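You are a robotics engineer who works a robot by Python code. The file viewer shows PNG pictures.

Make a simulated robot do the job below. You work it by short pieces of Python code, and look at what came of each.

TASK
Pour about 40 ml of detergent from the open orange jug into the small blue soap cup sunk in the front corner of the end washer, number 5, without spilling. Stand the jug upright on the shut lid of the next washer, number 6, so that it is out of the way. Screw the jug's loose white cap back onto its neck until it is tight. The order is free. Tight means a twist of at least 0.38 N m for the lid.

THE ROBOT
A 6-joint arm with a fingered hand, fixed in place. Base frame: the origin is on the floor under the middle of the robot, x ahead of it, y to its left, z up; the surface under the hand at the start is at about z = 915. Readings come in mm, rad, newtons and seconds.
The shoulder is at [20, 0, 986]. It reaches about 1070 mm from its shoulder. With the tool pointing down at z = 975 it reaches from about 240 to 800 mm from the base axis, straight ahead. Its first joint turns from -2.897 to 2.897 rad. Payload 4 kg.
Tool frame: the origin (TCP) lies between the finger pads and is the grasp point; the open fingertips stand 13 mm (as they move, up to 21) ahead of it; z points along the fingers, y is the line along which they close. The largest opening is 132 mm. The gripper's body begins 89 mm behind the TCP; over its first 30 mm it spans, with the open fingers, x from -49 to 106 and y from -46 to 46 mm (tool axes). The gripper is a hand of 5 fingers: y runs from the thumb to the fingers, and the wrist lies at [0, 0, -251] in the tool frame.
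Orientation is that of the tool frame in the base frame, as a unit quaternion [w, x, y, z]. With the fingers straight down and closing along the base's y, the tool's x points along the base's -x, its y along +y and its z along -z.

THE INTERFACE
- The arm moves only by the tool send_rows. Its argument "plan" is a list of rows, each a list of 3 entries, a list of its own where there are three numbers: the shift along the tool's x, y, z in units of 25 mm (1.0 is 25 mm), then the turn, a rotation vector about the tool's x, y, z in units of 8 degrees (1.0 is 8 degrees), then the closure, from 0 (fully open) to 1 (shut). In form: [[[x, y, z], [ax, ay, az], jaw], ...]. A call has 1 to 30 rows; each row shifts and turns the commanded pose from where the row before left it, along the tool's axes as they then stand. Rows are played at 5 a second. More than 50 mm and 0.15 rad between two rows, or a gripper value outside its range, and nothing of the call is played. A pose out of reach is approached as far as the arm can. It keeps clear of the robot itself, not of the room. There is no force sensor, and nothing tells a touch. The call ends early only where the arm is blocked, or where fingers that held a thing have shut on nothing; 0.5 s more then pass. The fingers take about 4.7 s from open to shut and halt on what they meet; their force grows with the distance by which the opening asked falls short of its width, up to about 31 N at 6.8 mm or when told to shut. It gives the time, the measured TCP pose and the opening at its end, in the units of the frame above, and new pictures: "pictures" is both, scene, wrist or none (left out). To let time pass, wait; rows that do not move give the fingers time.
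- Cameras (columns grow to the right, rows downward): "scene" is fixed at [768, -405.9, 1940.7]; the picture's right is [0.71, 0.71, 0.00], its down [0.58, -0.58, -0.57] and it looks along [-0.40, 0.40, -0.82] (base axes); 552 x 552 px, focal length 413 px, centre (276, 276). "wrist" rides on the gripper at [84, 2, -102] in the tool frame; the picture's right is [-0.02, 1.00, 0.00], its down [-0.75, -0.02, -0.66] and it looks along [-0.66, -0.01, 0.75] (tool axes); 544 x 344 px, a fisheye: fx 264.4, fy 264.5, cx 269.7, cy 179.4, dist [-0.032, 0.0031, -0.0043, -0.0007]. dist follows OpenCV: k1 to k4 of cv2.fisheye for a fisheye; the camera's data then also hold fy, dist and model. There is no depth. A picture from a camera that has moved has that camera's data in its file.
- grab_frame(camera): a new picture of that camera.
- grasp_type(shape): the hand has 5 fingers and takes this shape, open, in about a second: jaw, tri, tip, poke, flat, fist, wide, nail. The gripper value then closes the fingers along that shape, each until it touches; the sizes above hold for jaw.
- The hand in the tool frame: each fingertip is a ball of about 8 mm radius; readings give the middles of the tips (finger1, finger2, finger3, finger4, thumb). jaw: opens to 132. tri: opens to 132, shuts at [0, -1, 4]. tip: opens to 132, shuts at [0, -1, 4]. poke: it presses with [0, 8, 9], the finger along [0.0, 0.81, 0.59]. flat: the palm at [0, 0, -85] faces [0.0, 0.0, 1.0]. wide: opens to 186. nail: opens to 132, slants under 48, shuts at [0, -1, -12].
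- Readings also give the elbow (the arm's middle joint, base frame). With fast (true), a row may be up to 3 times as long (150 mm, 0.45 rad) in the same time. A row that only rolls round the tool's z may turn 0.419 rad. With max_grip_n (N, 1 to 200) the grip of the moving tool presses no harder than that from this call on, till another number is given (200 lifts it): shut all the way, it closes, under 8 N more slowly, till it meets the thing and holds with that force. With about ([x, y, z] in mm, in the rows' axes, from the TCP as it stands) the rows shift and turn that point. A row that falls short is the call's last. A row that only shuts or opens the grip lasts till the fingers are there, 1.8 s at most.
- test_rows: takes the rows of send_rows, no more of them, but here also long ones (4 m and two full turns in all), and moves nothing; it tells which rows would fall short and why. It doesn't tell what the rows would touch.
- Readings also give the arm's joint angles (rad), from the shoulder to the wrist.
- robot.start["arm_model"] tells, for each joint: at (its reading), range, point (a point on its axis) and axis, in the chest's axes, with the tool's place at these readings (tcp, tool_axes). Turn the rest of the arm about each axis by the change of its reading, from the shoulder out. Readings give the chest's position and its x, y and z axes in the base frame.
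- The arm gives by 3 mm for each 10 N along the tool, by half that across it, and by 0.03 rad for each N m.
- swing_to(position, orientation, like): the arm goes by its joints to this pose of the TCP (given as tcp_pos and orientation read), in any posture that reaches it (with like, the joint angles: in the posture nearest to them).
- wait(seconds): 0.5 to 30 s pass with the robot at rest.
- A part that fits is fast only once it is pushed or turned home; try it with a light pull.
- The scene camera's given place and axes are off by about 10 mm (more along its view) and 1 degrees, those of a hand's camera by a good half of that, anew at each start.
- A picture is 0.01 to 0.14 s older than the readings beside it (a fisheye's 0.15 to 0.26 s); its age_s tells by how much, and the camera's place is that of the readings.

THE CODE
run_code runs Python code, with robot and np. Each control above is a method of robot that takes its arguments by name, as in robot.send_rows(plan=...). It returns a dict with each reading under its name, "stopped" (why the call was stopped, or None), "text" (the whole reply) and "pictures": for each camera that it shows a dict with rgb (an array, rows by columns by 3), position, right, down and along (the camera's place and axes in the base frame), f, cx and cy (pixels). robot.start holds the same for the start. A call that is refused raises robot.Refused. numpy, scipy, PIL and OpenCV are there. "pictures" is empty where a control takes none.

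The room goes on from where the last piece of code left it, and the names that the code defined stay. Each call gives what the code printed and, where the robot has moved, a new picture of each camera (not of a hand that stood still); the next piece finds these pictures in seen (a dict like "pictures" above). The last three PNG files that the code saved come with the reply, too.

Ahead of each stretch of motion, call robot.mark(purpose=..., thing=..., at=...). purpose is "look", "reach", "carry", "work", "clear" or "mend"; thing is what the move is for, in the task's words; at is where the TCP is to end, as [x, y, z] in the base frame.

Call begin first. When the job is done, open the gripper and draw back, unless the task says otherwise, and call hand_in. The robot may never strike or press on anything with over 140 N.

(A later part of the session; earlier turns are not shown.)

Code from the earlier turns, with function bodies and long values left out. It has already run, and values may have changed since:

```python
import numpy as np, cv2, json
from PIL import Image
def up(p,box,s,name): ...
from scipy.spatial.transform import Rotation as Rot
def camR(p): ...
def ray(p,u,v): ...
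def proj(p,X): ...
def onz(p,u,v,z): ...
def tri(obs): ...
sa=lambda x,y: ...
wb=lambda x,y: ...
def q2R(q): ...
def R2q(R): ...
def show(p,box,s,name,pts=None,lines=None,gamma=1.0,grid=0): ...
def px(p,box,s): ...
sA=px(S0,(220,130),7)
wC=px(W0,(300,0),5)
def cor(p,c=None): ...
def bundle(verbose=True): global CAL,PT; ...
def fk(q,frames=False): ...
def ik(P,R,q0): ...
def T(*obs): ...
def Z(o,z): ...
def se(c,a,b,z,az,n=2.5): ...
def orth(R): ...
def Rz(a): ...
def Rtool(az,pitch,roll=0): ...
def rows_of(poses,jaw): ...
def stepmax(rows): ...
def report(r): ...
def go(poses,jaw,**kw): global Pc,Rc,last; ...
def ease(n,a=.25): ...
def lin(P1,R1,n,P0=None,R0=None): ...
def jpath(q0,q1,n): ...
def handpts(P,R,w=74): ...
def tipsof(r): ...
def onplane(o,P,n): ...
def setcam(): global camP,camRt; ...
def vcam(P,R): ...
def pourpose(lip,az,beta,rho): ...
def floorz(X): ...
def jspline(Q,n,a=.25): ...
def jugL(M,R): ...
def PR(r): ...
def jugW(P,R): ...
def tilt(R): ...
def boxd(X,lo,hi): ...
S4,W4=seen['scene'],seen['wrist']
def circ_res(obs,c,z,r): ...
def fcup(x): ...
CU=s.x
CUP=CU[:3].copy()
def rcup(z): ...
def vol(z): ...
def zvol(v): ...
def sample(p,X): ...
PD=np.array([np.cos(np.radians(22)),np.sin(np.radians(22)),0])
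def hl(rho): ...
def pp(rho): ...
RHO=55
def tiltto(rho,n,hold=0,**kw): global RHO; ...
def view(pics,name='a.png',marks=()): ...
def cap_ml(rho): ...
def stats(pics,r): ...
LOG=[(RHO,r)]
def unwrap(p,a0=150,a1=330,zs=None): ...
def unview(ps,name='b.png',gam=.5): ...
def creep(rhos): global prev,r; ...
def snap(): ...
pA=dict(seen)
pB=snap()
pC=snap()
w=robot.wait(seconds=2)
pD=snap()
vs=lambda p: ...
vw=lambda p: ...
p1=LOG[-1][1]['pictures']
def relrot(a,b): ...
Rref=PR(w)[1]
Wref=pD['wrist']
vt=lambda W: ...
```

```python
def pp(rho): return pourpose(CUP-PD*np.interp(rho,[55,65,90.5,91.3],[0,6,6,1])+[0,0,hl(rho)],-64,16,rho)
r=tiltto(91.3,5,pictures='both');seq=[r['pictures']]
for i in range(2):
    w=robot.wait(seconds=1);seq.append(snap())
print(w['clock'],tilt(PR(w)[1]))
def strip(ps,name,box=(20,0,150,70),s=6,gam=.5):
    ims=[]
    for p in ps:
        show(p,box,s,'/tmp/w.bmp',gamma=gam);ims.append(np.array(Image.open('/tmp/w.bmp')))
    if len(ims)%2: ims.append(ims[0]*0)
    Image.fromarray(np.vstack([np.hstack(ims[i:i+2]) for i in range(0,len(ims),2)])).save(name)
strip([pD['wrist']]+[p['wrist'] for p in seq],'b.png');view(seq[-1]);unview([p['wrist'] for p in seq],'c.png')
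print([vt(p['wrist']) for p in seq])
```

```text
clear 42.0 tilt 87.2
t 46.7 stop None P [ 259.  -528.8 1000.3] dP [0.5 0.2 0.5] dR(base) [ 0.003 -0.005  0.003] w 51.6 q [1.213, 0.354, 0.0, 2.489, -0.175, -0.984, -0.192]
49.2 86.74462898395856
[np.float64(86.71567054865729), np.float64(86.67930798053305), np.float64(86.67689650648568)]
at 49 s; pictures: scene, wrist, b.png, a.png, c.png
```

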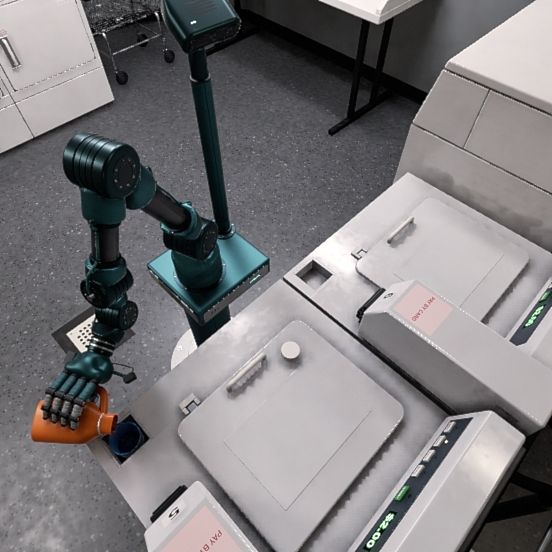

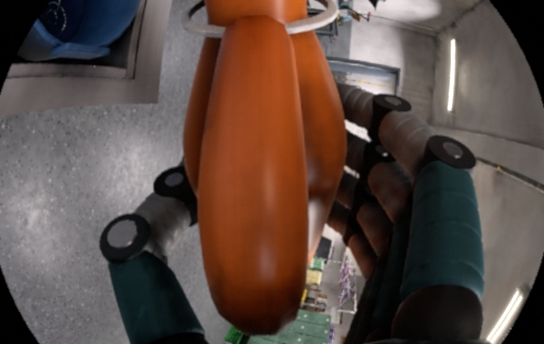

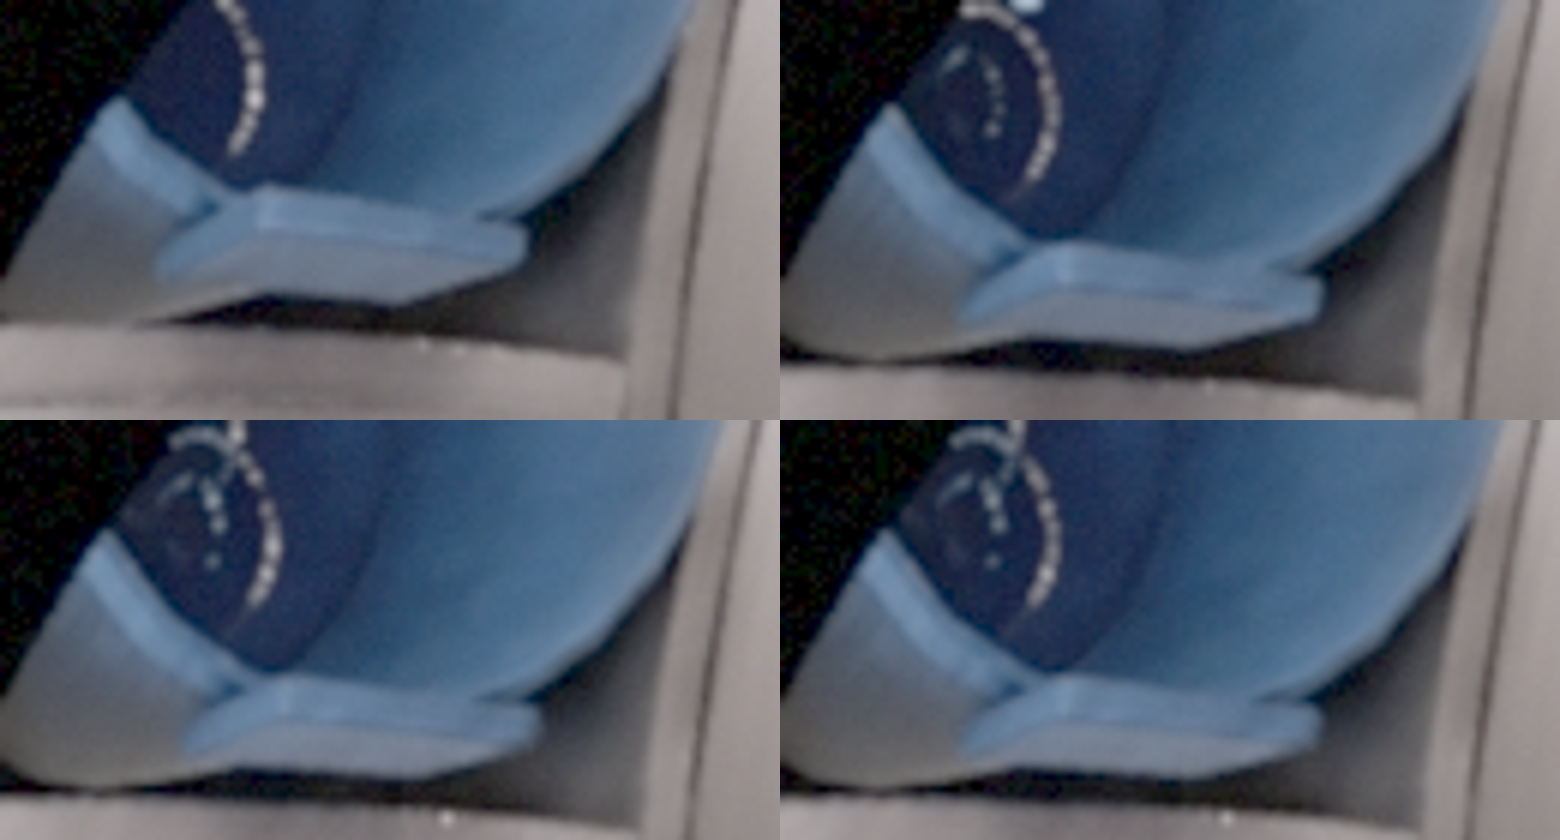

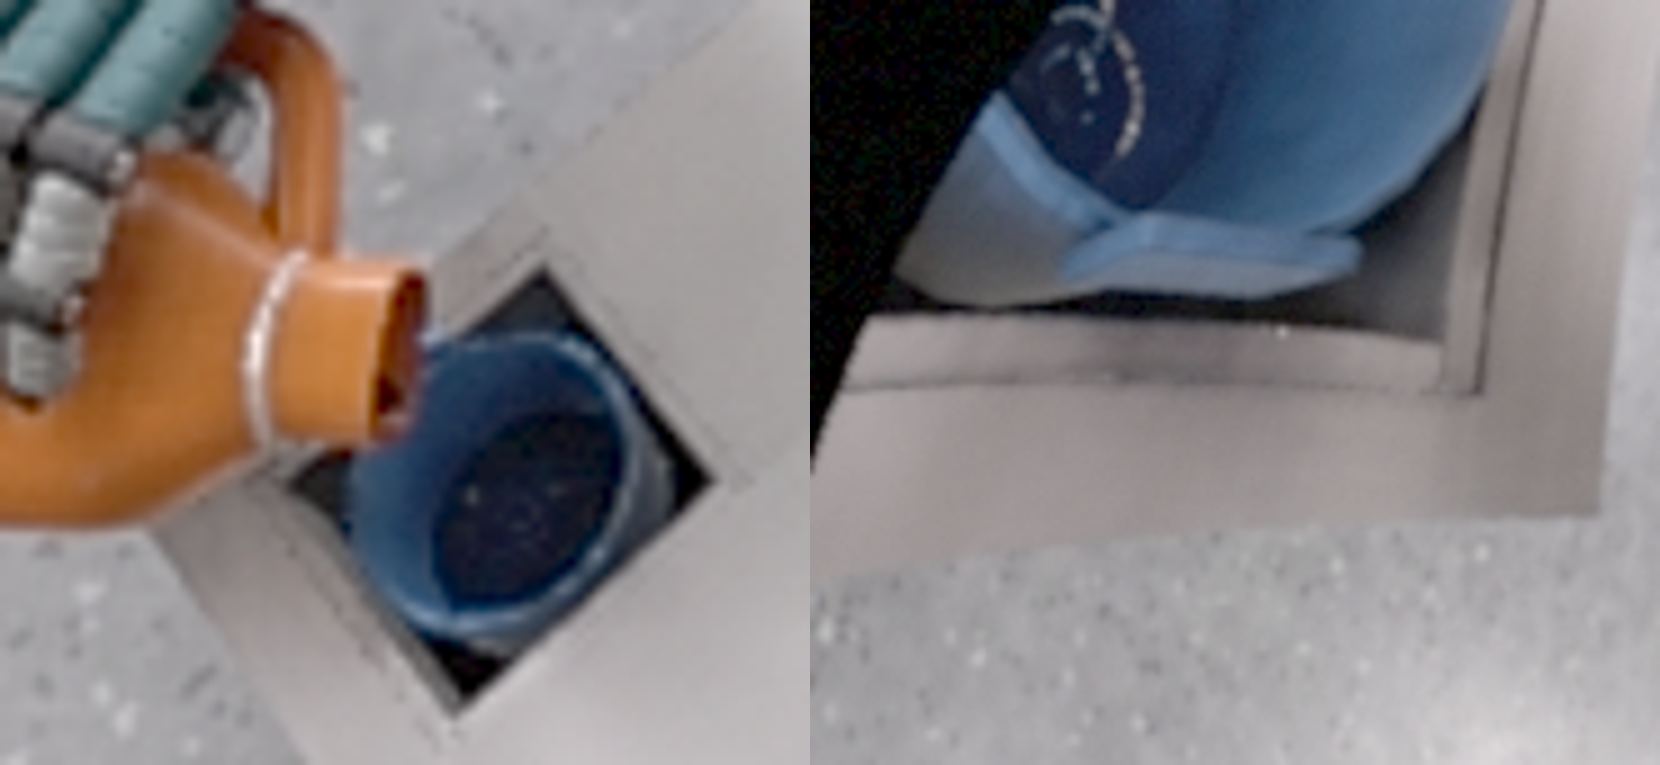

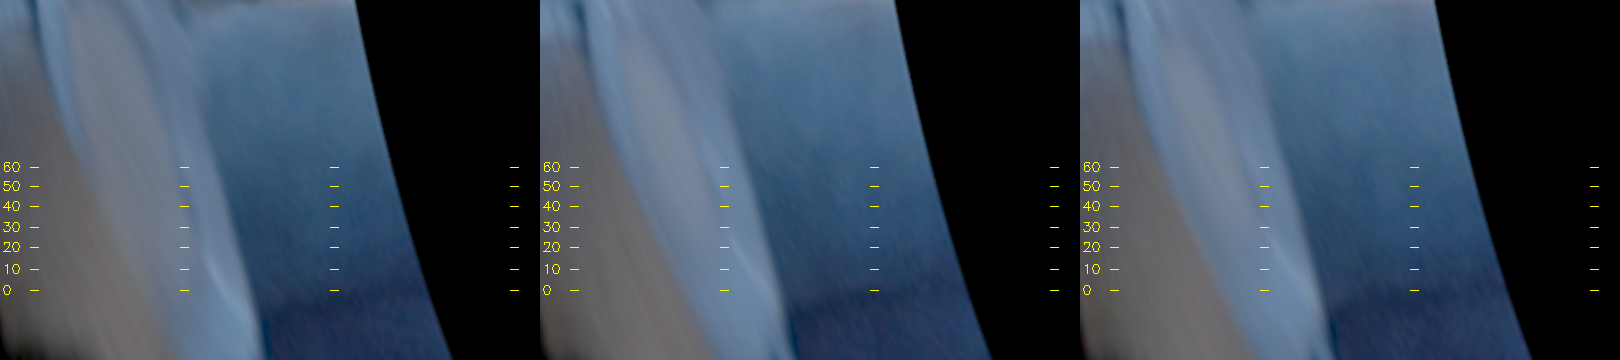

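```python
def avg(cam,n=6):
    ps=[robot.grab_frame(camera=cam)['pictures'][cam] for i in range(n)]
    q=dict(ps[-1]);q['rgb']=np.mean([p['rgb'] for p in ps],0).astype(np.float32);return q
def top(p,z,half=36,res=.1,gam=.45):
    a=np.arange(-half,half,res);X,Y=np.meshgrid(a,-a)
    im=sample(p,np.stack([CU[0]+X,CU[1]+Y,np.full_like(X,z)],2));return (255*(np.clip(im,0,255)/255.)**gam).astype(np.uint8)
wa=avg('wrist');sa_=avg('scene')
Image.fromarray(np.hstack([top(wa,CU[5]+1),top(sa_,CU[5]+1)])).save('a.png')
show(wa,(25,0,115,55),16,'b.png',gamma=.45)
strip([p1['wrist'],pA['wrist']],'c.png')
```

```text
at 49 s; pictures: a.png, b.png, c.png
```

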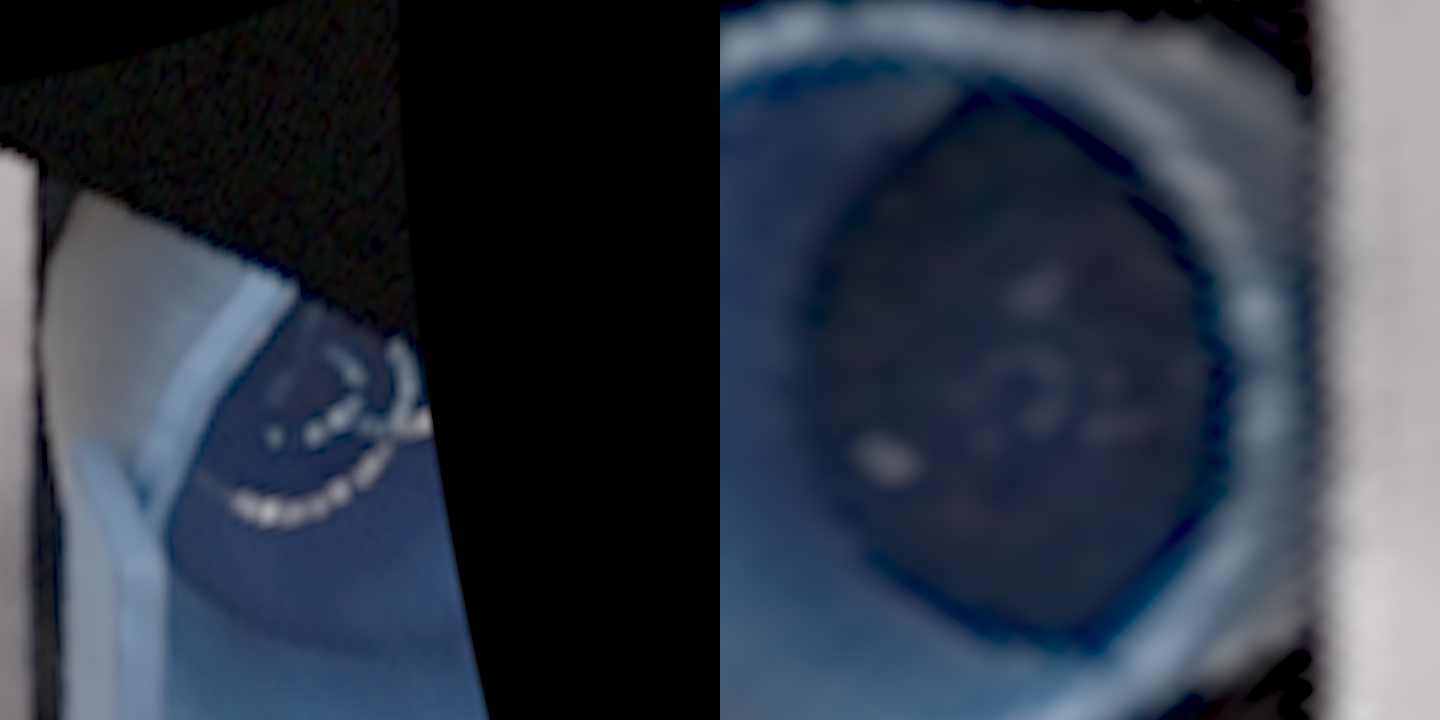

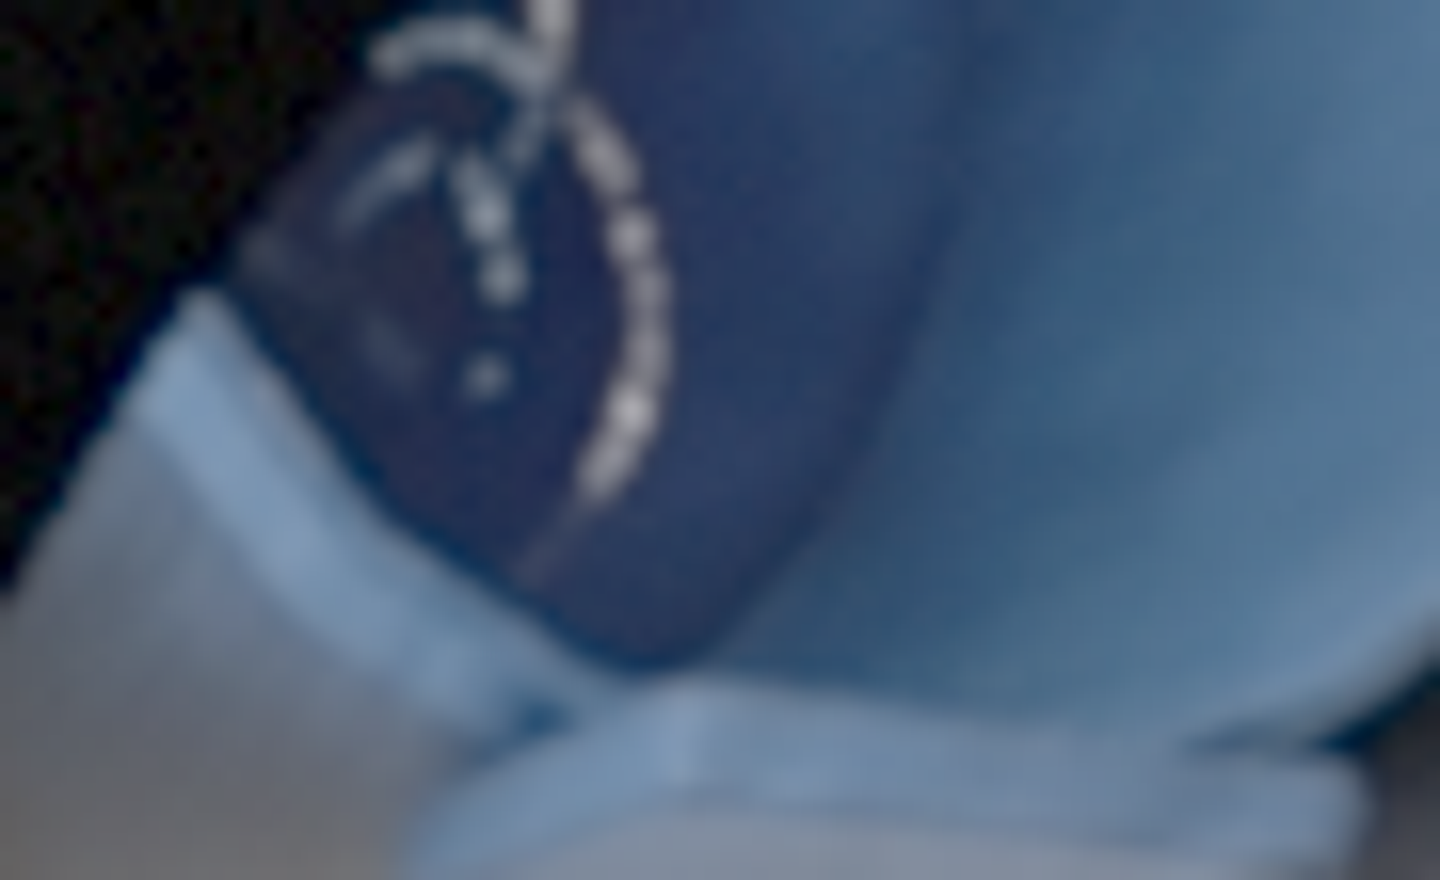

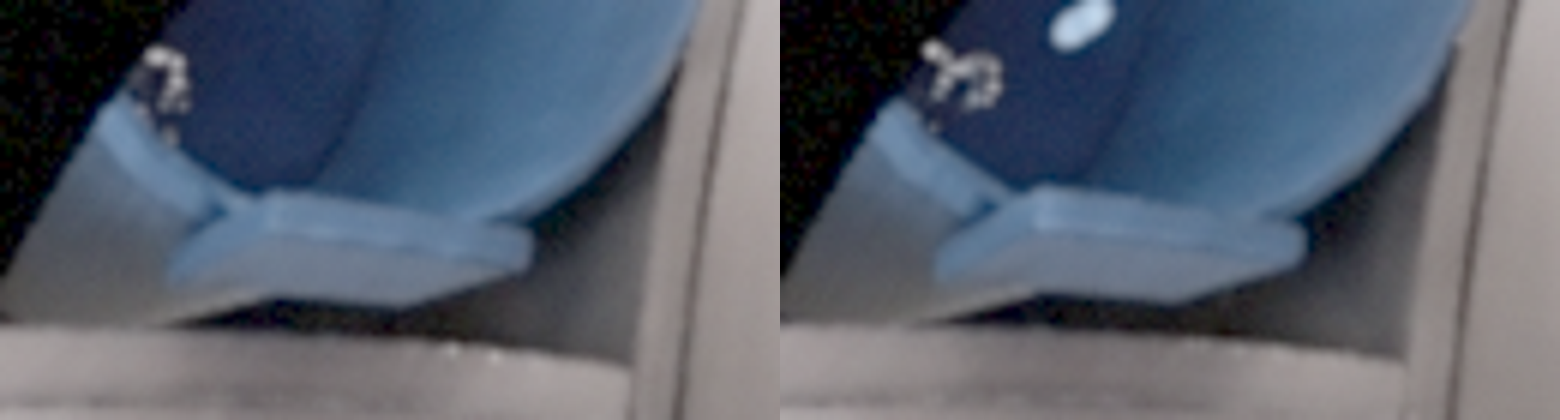

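```python
def step(rho,n=4,dt=.5):
    global seq,w,r
    r=tiltto(rho,3,pictures='both');seq=[r['pictures']];ts=[r['clock']]
    for i in range(n):
        w=robot.wait(seconds=dt);seq.append(snap());ts.append(w['clock'])
    LOG.append((rho,r,seq))
    print(ts,tilt(PR(w)[1]),vt(seq[-1]['wrist']))
    strip([p['wrist'] for p in seq],'b.png');view(seq[-1]);unview([seq[0]['wrist'],seq[-1]['wrist'],seq[-1]['scene']],'c.png')
step(92.1,3)
```

```text
clear 43.0 tilt 88.0
t 50.0 stop None P [ 259.1 -530.1 1002. ] dP [ 0.1 -0.9  0.8] dR(base) [-0.002 -0.005 -0.001] w 51.6 q [1.203, 0.354, 0.0, 2.487, -0.15, -0.988, -0.183]
[50.0, 51.0, 52.4, 53.0] 87.80883609221479 87.63705668009145
at 53 s; pictures: scene, wrist, b.png, a.png, c.png
```

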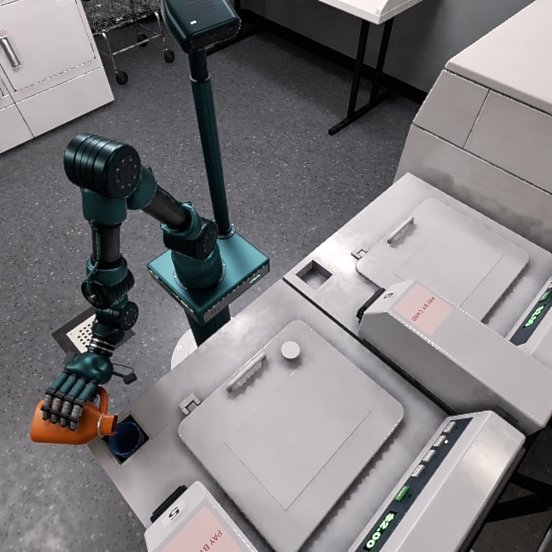

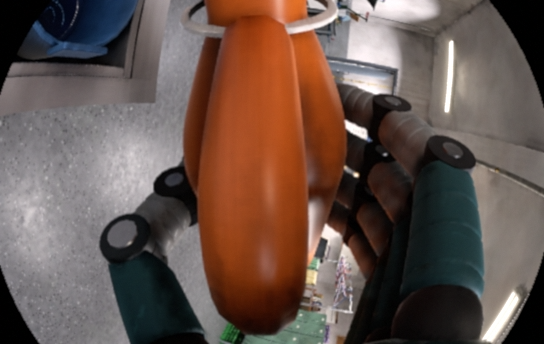

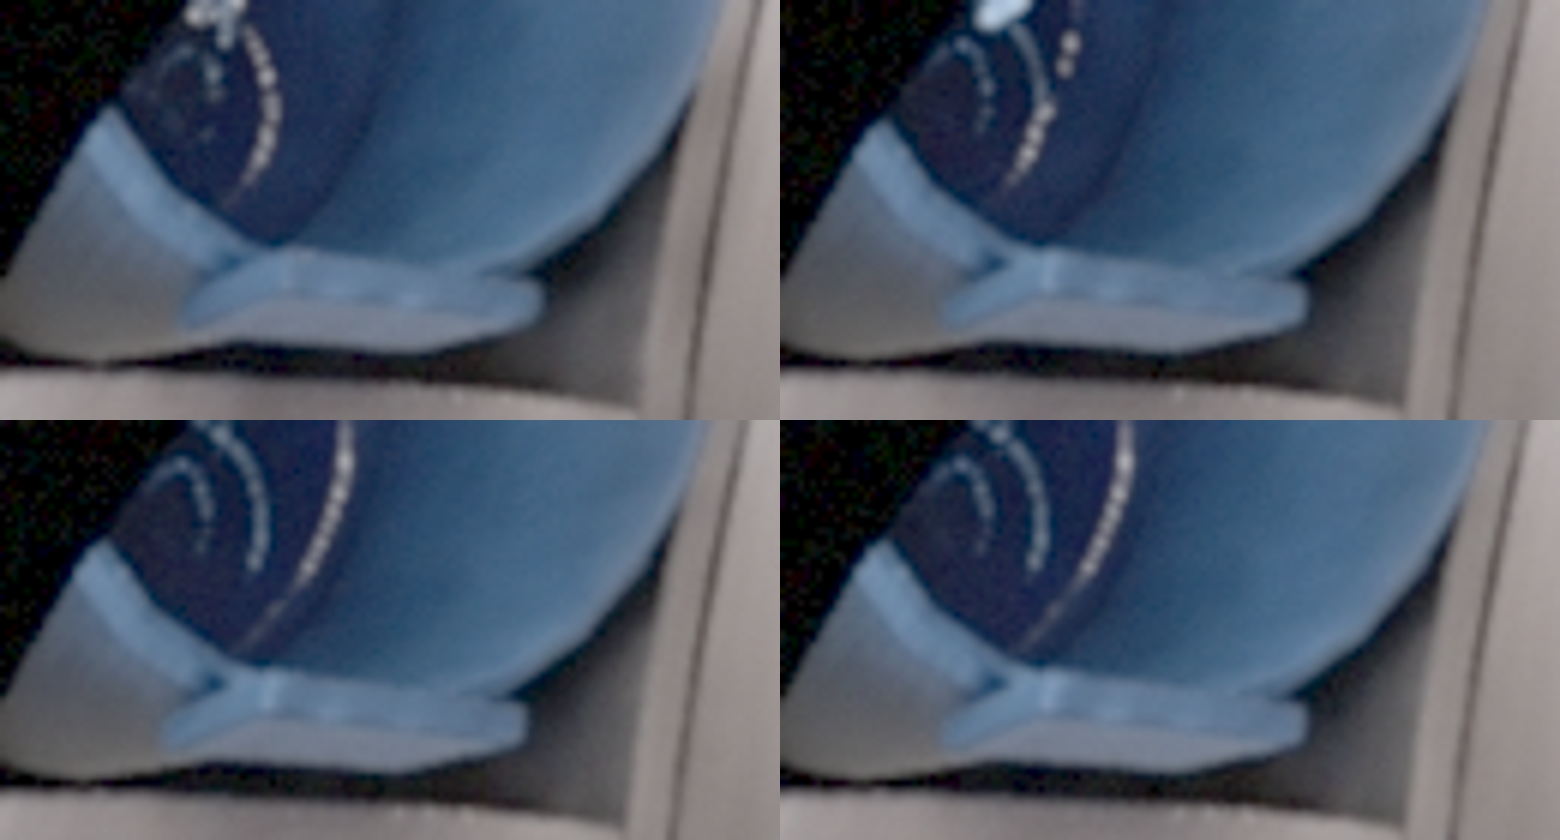

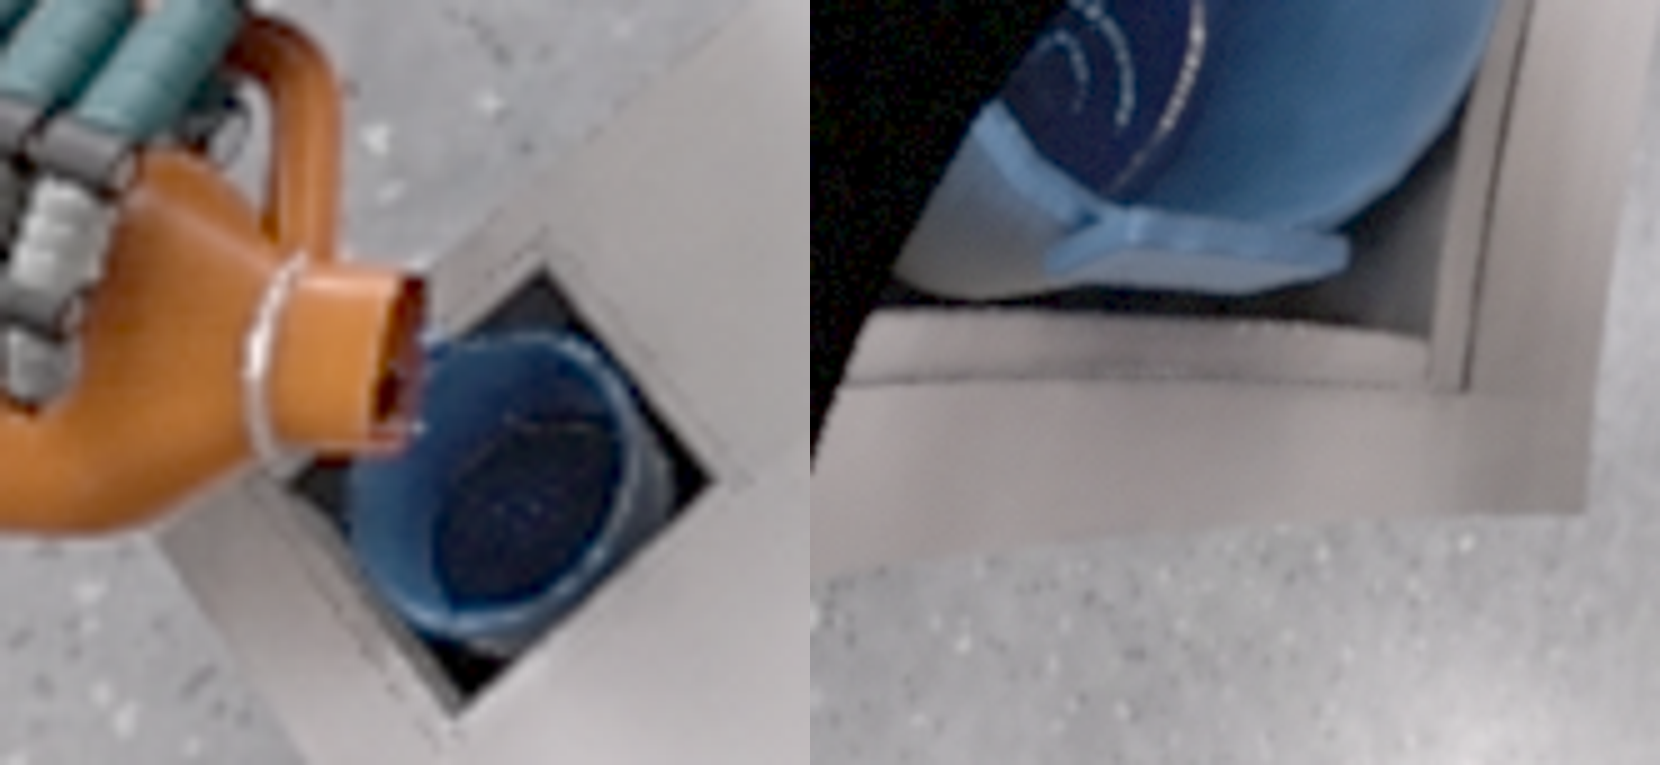

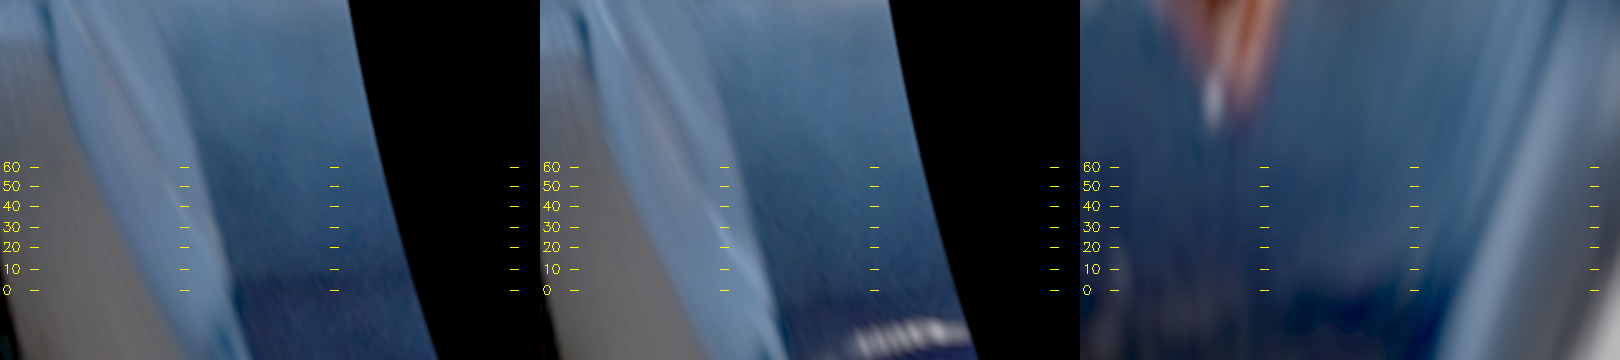

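```python
import matplotlib
```

```text
Traceback (most recent call last):
  File "code38", line 2, in <module>
    import matplotlib
ModuleNotFoundError: No module named 'matplotlib'
at 53 s; pictures: none, as the robot has not moved
```

```python
wa=avg('wrist',8);sa_=avg('scene',8)
sb=dict(S4);sb['rgb']=np.mean([l[1]['pictures']['scene']['rgb'] for l in LOG[3:9]],0).astype(np.float32);print([l[0] for l in LOG])
def prof(p,a0=245,a1=270):
    u=unwrap(p,a0,a1,np.arange(900,862,-1.5)).astype(float).mean(1);return u
for nme,p in[('scene before',sb),('scene now',sa_)]: print(nme,prof(p,215,260).sum(1).round())
for l in LOG[6:12]:
    u=prof(l[1]['pictures']['wrist']).sum(1);print(l[0],(100*u/u[:3].mean()).round())
u=prof(wa).sum(1);print('now ',(100*u/u[:3].mean()).round())
strip([l[1]['pictures']['wrist'] for l in LOG[8:12]],'a.png',box=(0,0,220,260),s=3,gam=.7)
show(wa,(25,0,125,55),15,'b.png',gamma=.45)
Image.fromarray(np.hstack([top(wa,CU[5]+1),top(sa_,CU[5]+1)])).save('c.png')
print('recess floor',T(sA(648,965),wC(437,50)))
```

```text
[69.5, 73, 75.5, 77.5, 79, 80.3, 81.6, 82.9, 84.2, 85.5, 86.8, 88.1, 89.4, 90.5, 92.1]
scene before [87. 84. 82. 79. 76. 74. 73. 71. 70. 69. 69. 68. 68. 66. 62. 55. 47. 37. 29. 22. 18. 16. 16. 16. 16. 17.]
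scene now [81. 78. 76. 73. 70. 68. 67. 65. 65. 64. 64. 64. 64. 63. 59. 53. 44. 35. 27. 20. 17. 15. 16. 16. 17. 18.]
81.6 [104. 100.  97.  92.  86.  82.  79.  76.  74.  73.  70.  66.  62.  58.  53.  51.  48.  38.  30.  29.  32.  37.  46.  53.  59.  60.]
82.9 [104. 100.  96.  93.  91.  85.  81.  77.  75.  72.  70.  67.  64.  59.  55.  51.  48.  46.  40.  32.  30.  32.  35.  38.  39.  41.]
84.2 [104. 101.  96.  90.  86.  84.  82.  78.  75.  72.  69.  64.  61.  57.  54.  49.  44.  34.  30.  31.  34.  40.  46.  51.  52.  51.]
85.5 [105. 100.  95.  89.  84.  80.  78.  75.  72.  69.  66.  63.  61.  59.  56.  52.  48.  44.  36.  30.  30.  34.  41.  48.  54.  56.]
86.8 [104. 100.  96.  93.  88.  84.  81.  79.  77.  74.  71.  65.  61.  57.  54.  51.  47.  41.  34.  31.  32.  35.  36.  38.  40.  43.]
88.1 [104. 100.  95.  90.  87.  83.  80.  77.  74.  70.  67.  64.  61.  59.  56.  52.  48.  43.  35.  29.  30.  33.  35.  39.  43.  44.]
now  [105.  99.  96.  91.  87.  83.  79.  77.  74.  72.  68.  64.  61.  58.  54.  49.  45.  42.  35.  30.  30.  35.  70. 109.  96.  56.]
recess floor (array([319.309, 225.187, 891.252]), [1.0, 1.0])
at 53 s; pictures: a.png, b.png, c.png
```

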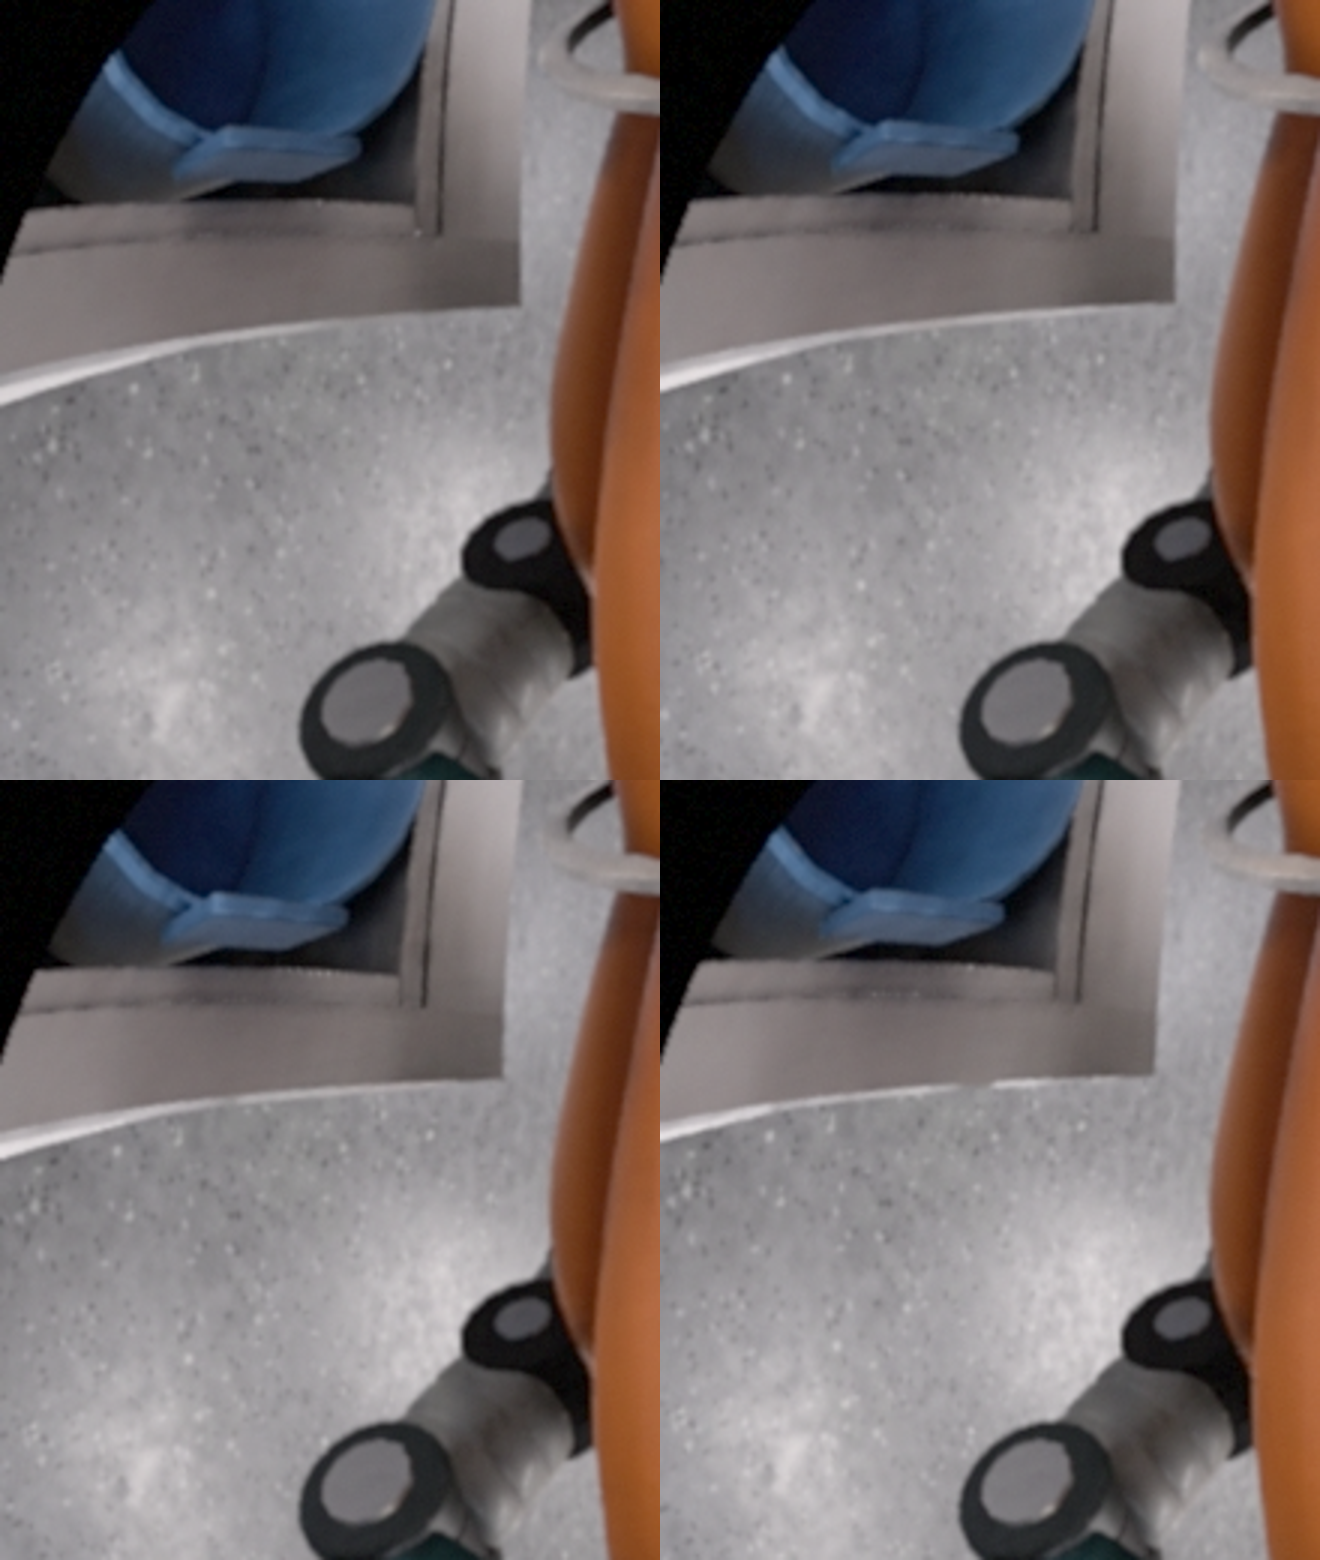

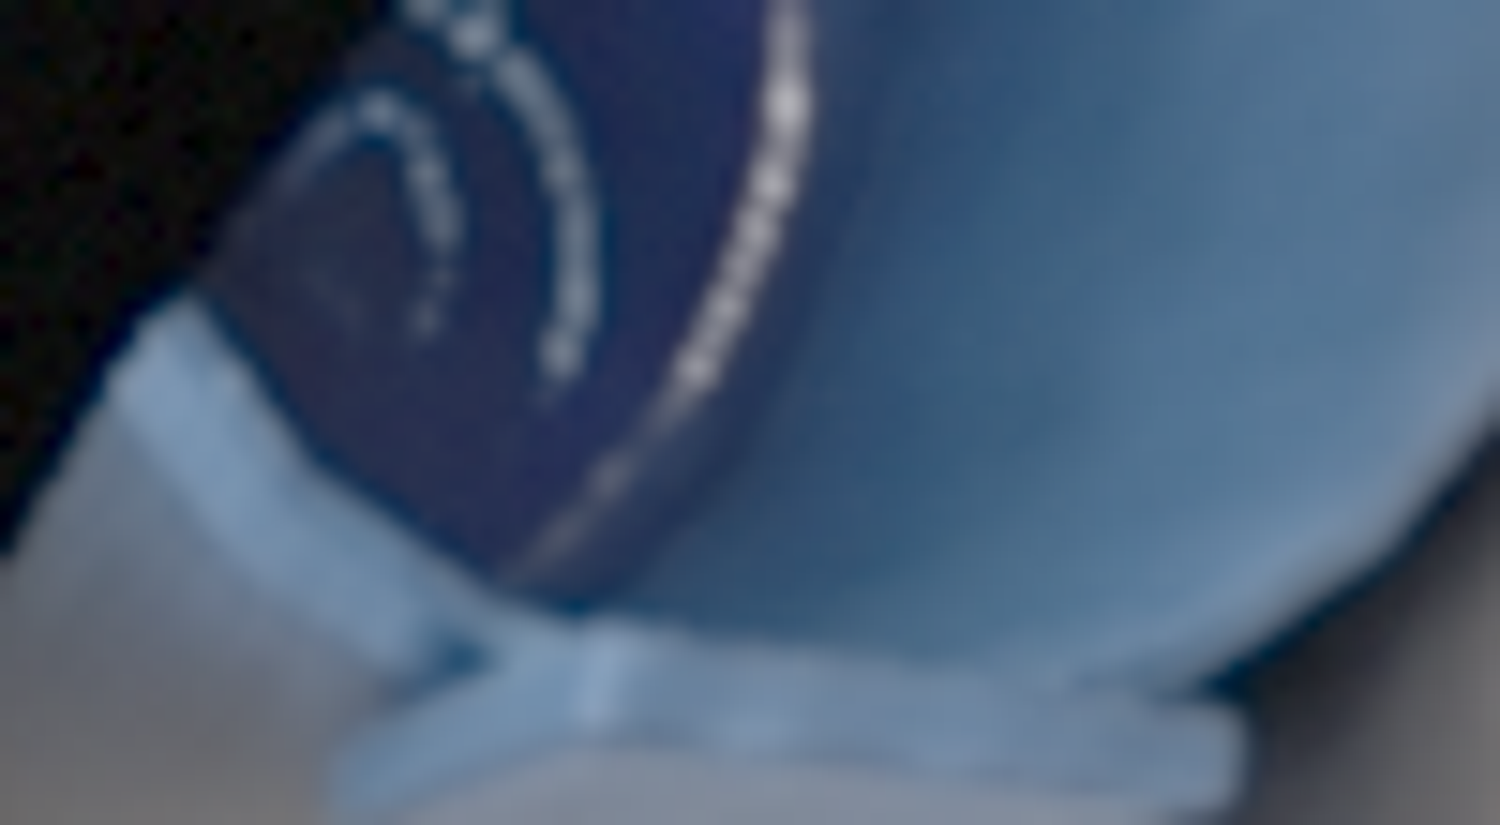

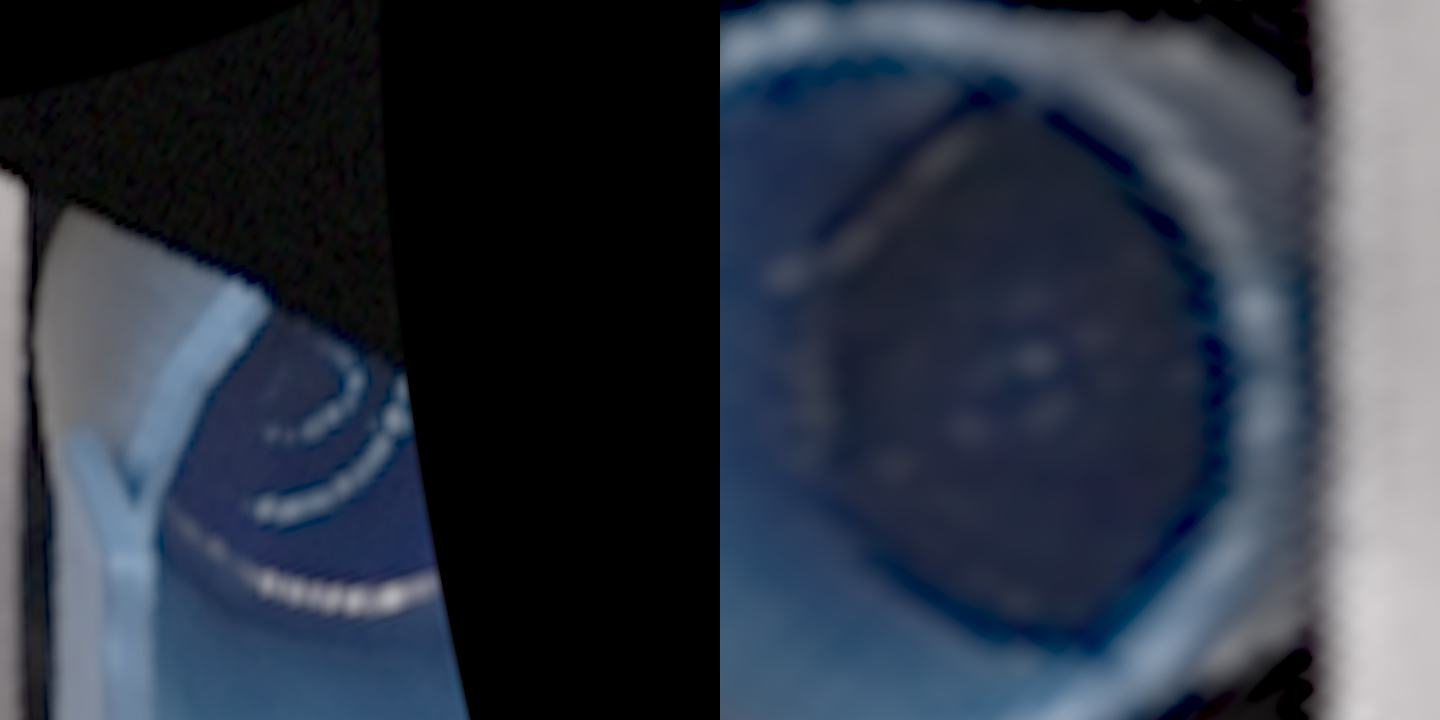

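```python
AV=[(RHO,wa,sa_)]
step(92.8,3)
```

```text
clear 44.0 tilt 88.6
t 53.9 stop None P [ 259.1 -529.  1000.9] dP [-0.3  0.4 -1.5] dR(base) [ 0.006 -0.002 -0.007] w 51.6 q [1.197, 0.347, 0.0, 2.487, -0.133, -0.976, -0.178]
[53.9, 54.9, 56.4, 56.9] 88.33002392615484 88.18807941591218
at 57 s; pictures: scene, wrist, b.png, a.png, c.png
```

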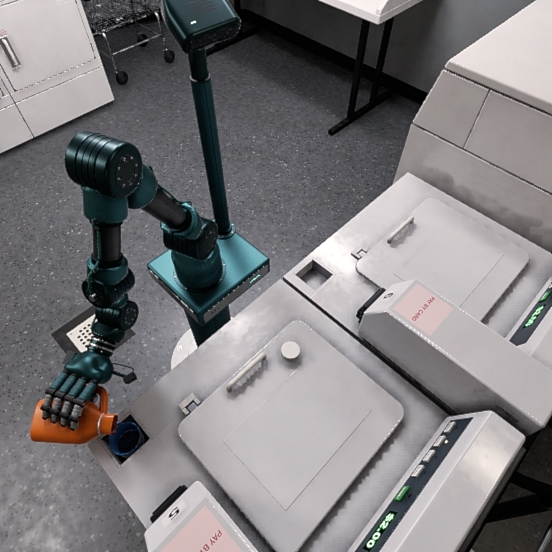

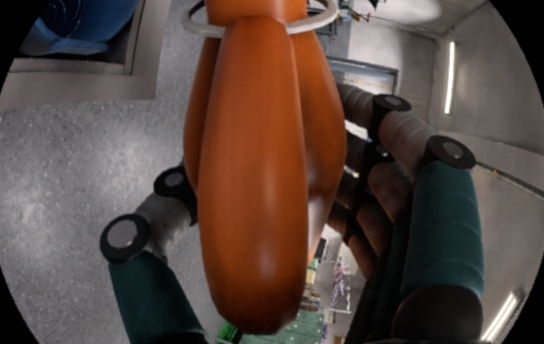

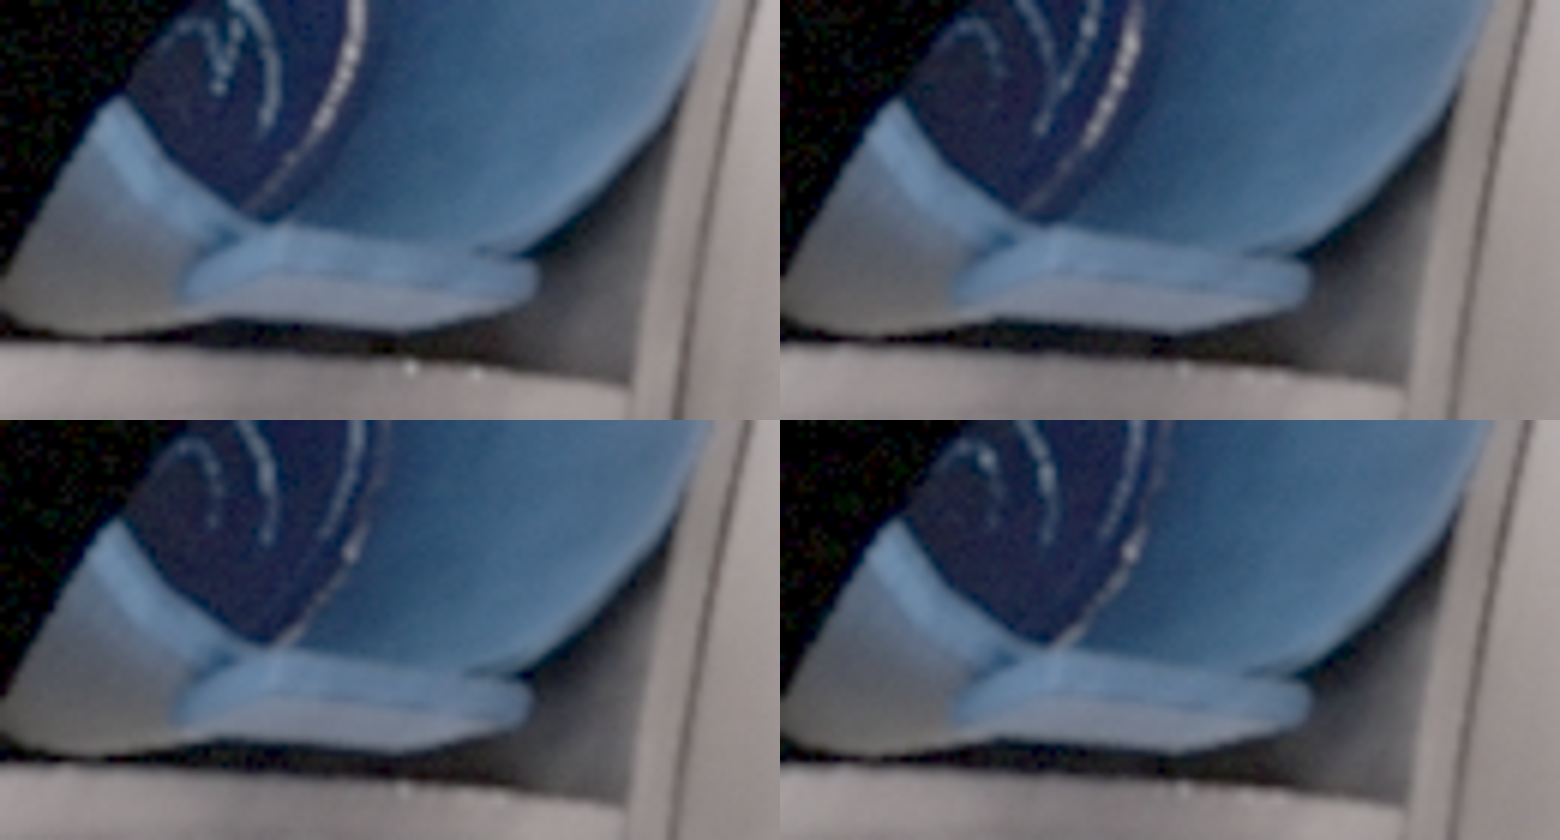

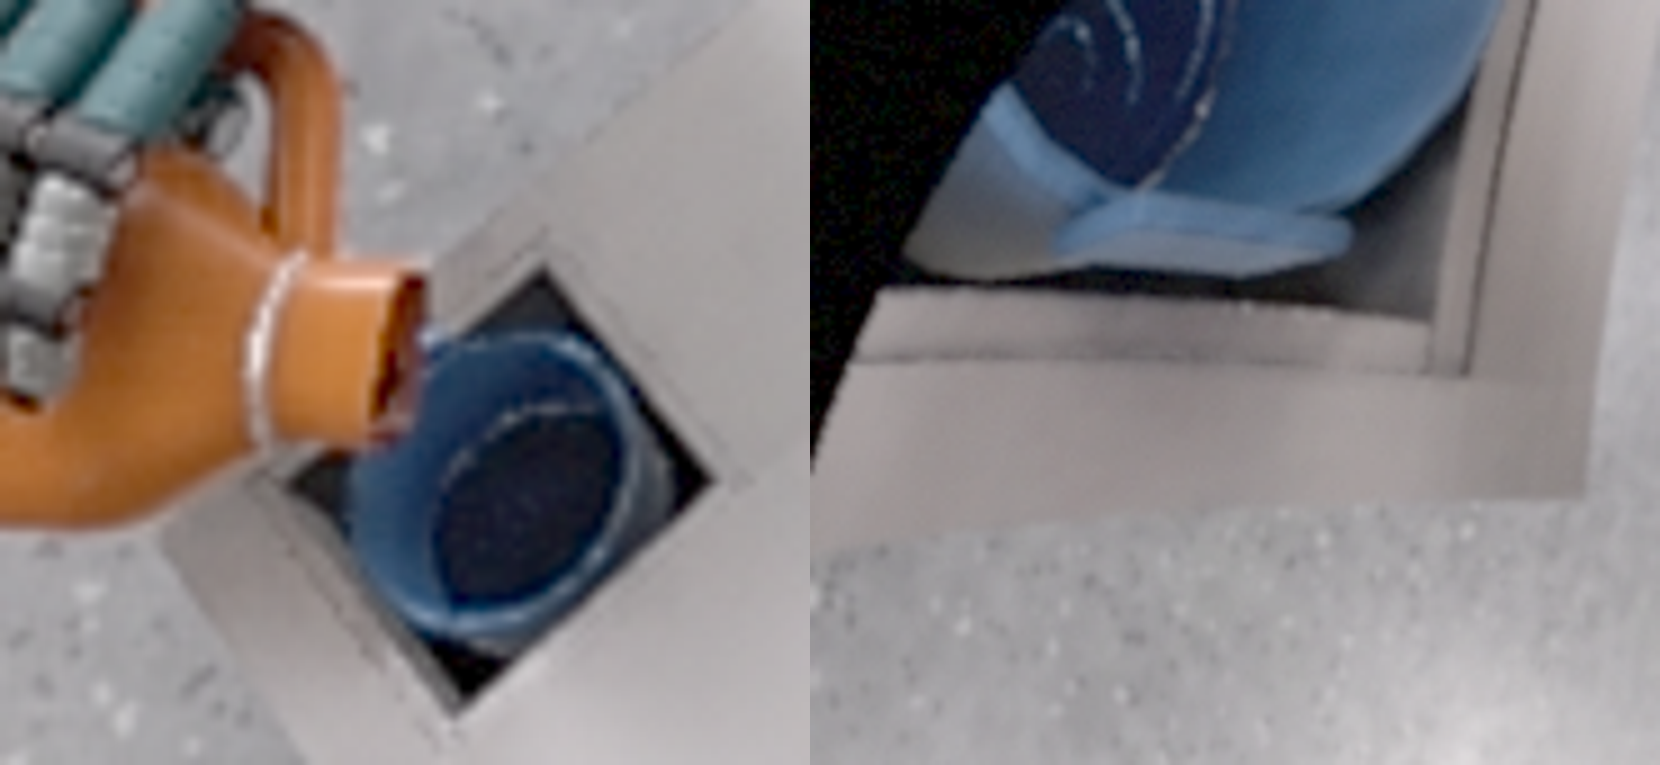

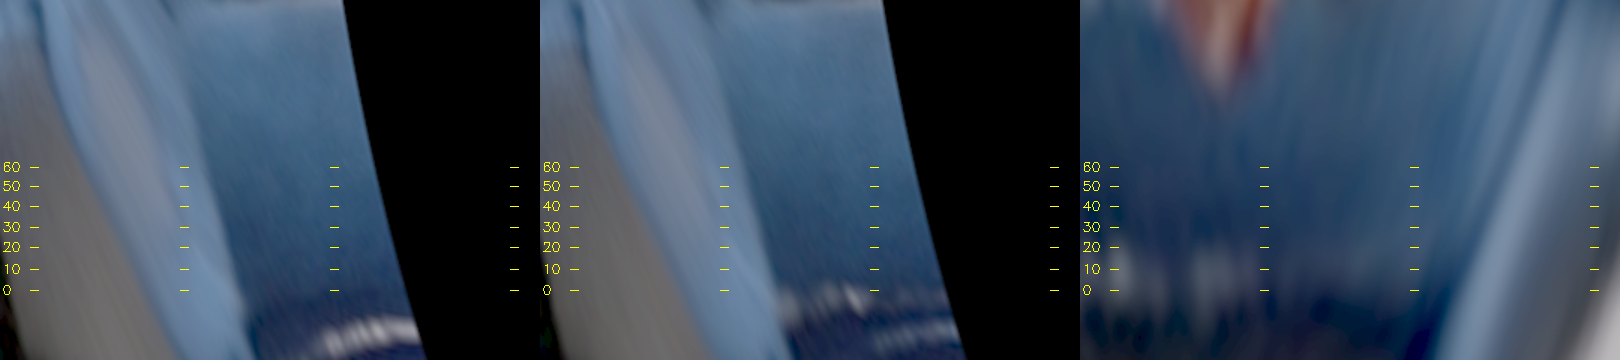

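```python
AV.append((RHO,avg('wrist',6),avg('scene',6)))
step(93.5,3)
AV.append((RHO,avg('wrist',6),avg('scene',6)))
unview([a[1] for a in AV[-3:]]+[a[2] for a in AV[-3:]],'c.png')
```

```text
clear 45.0 tilt 89.3
t 57.8 stop None P [ 260.3 -529.8 1003.4] dP [ 0.5 -0.2 -0.3] dR(base) [ 0.004 -0.005  0.001] w 51.6 q [1.203, 0.347, 0.0, 2.484, -0.152, -0.974, -0.206]
[57.8, 58.8, 60.4, 60.9] 88.89214232004962 88.68685833495809
code27:9: RuntimeWarning: invalid value encountered in sqrt
  im=(255*(unwrap(p)/255.)**gam).astype(np.uint8);im=cv2.resize(im,None,fx=1.5,fy=1.5)
code27:9: RuntimeWarning: invalid value encountered in cast
  im=(255*(unwrap(p)/255.)**gam).astype(np.uint8);im=cv2.resize(im,None,fx=1.5,fy=1.5)
at 61 s; pictures: scene, wrist, b.png, a.png, c.png
```

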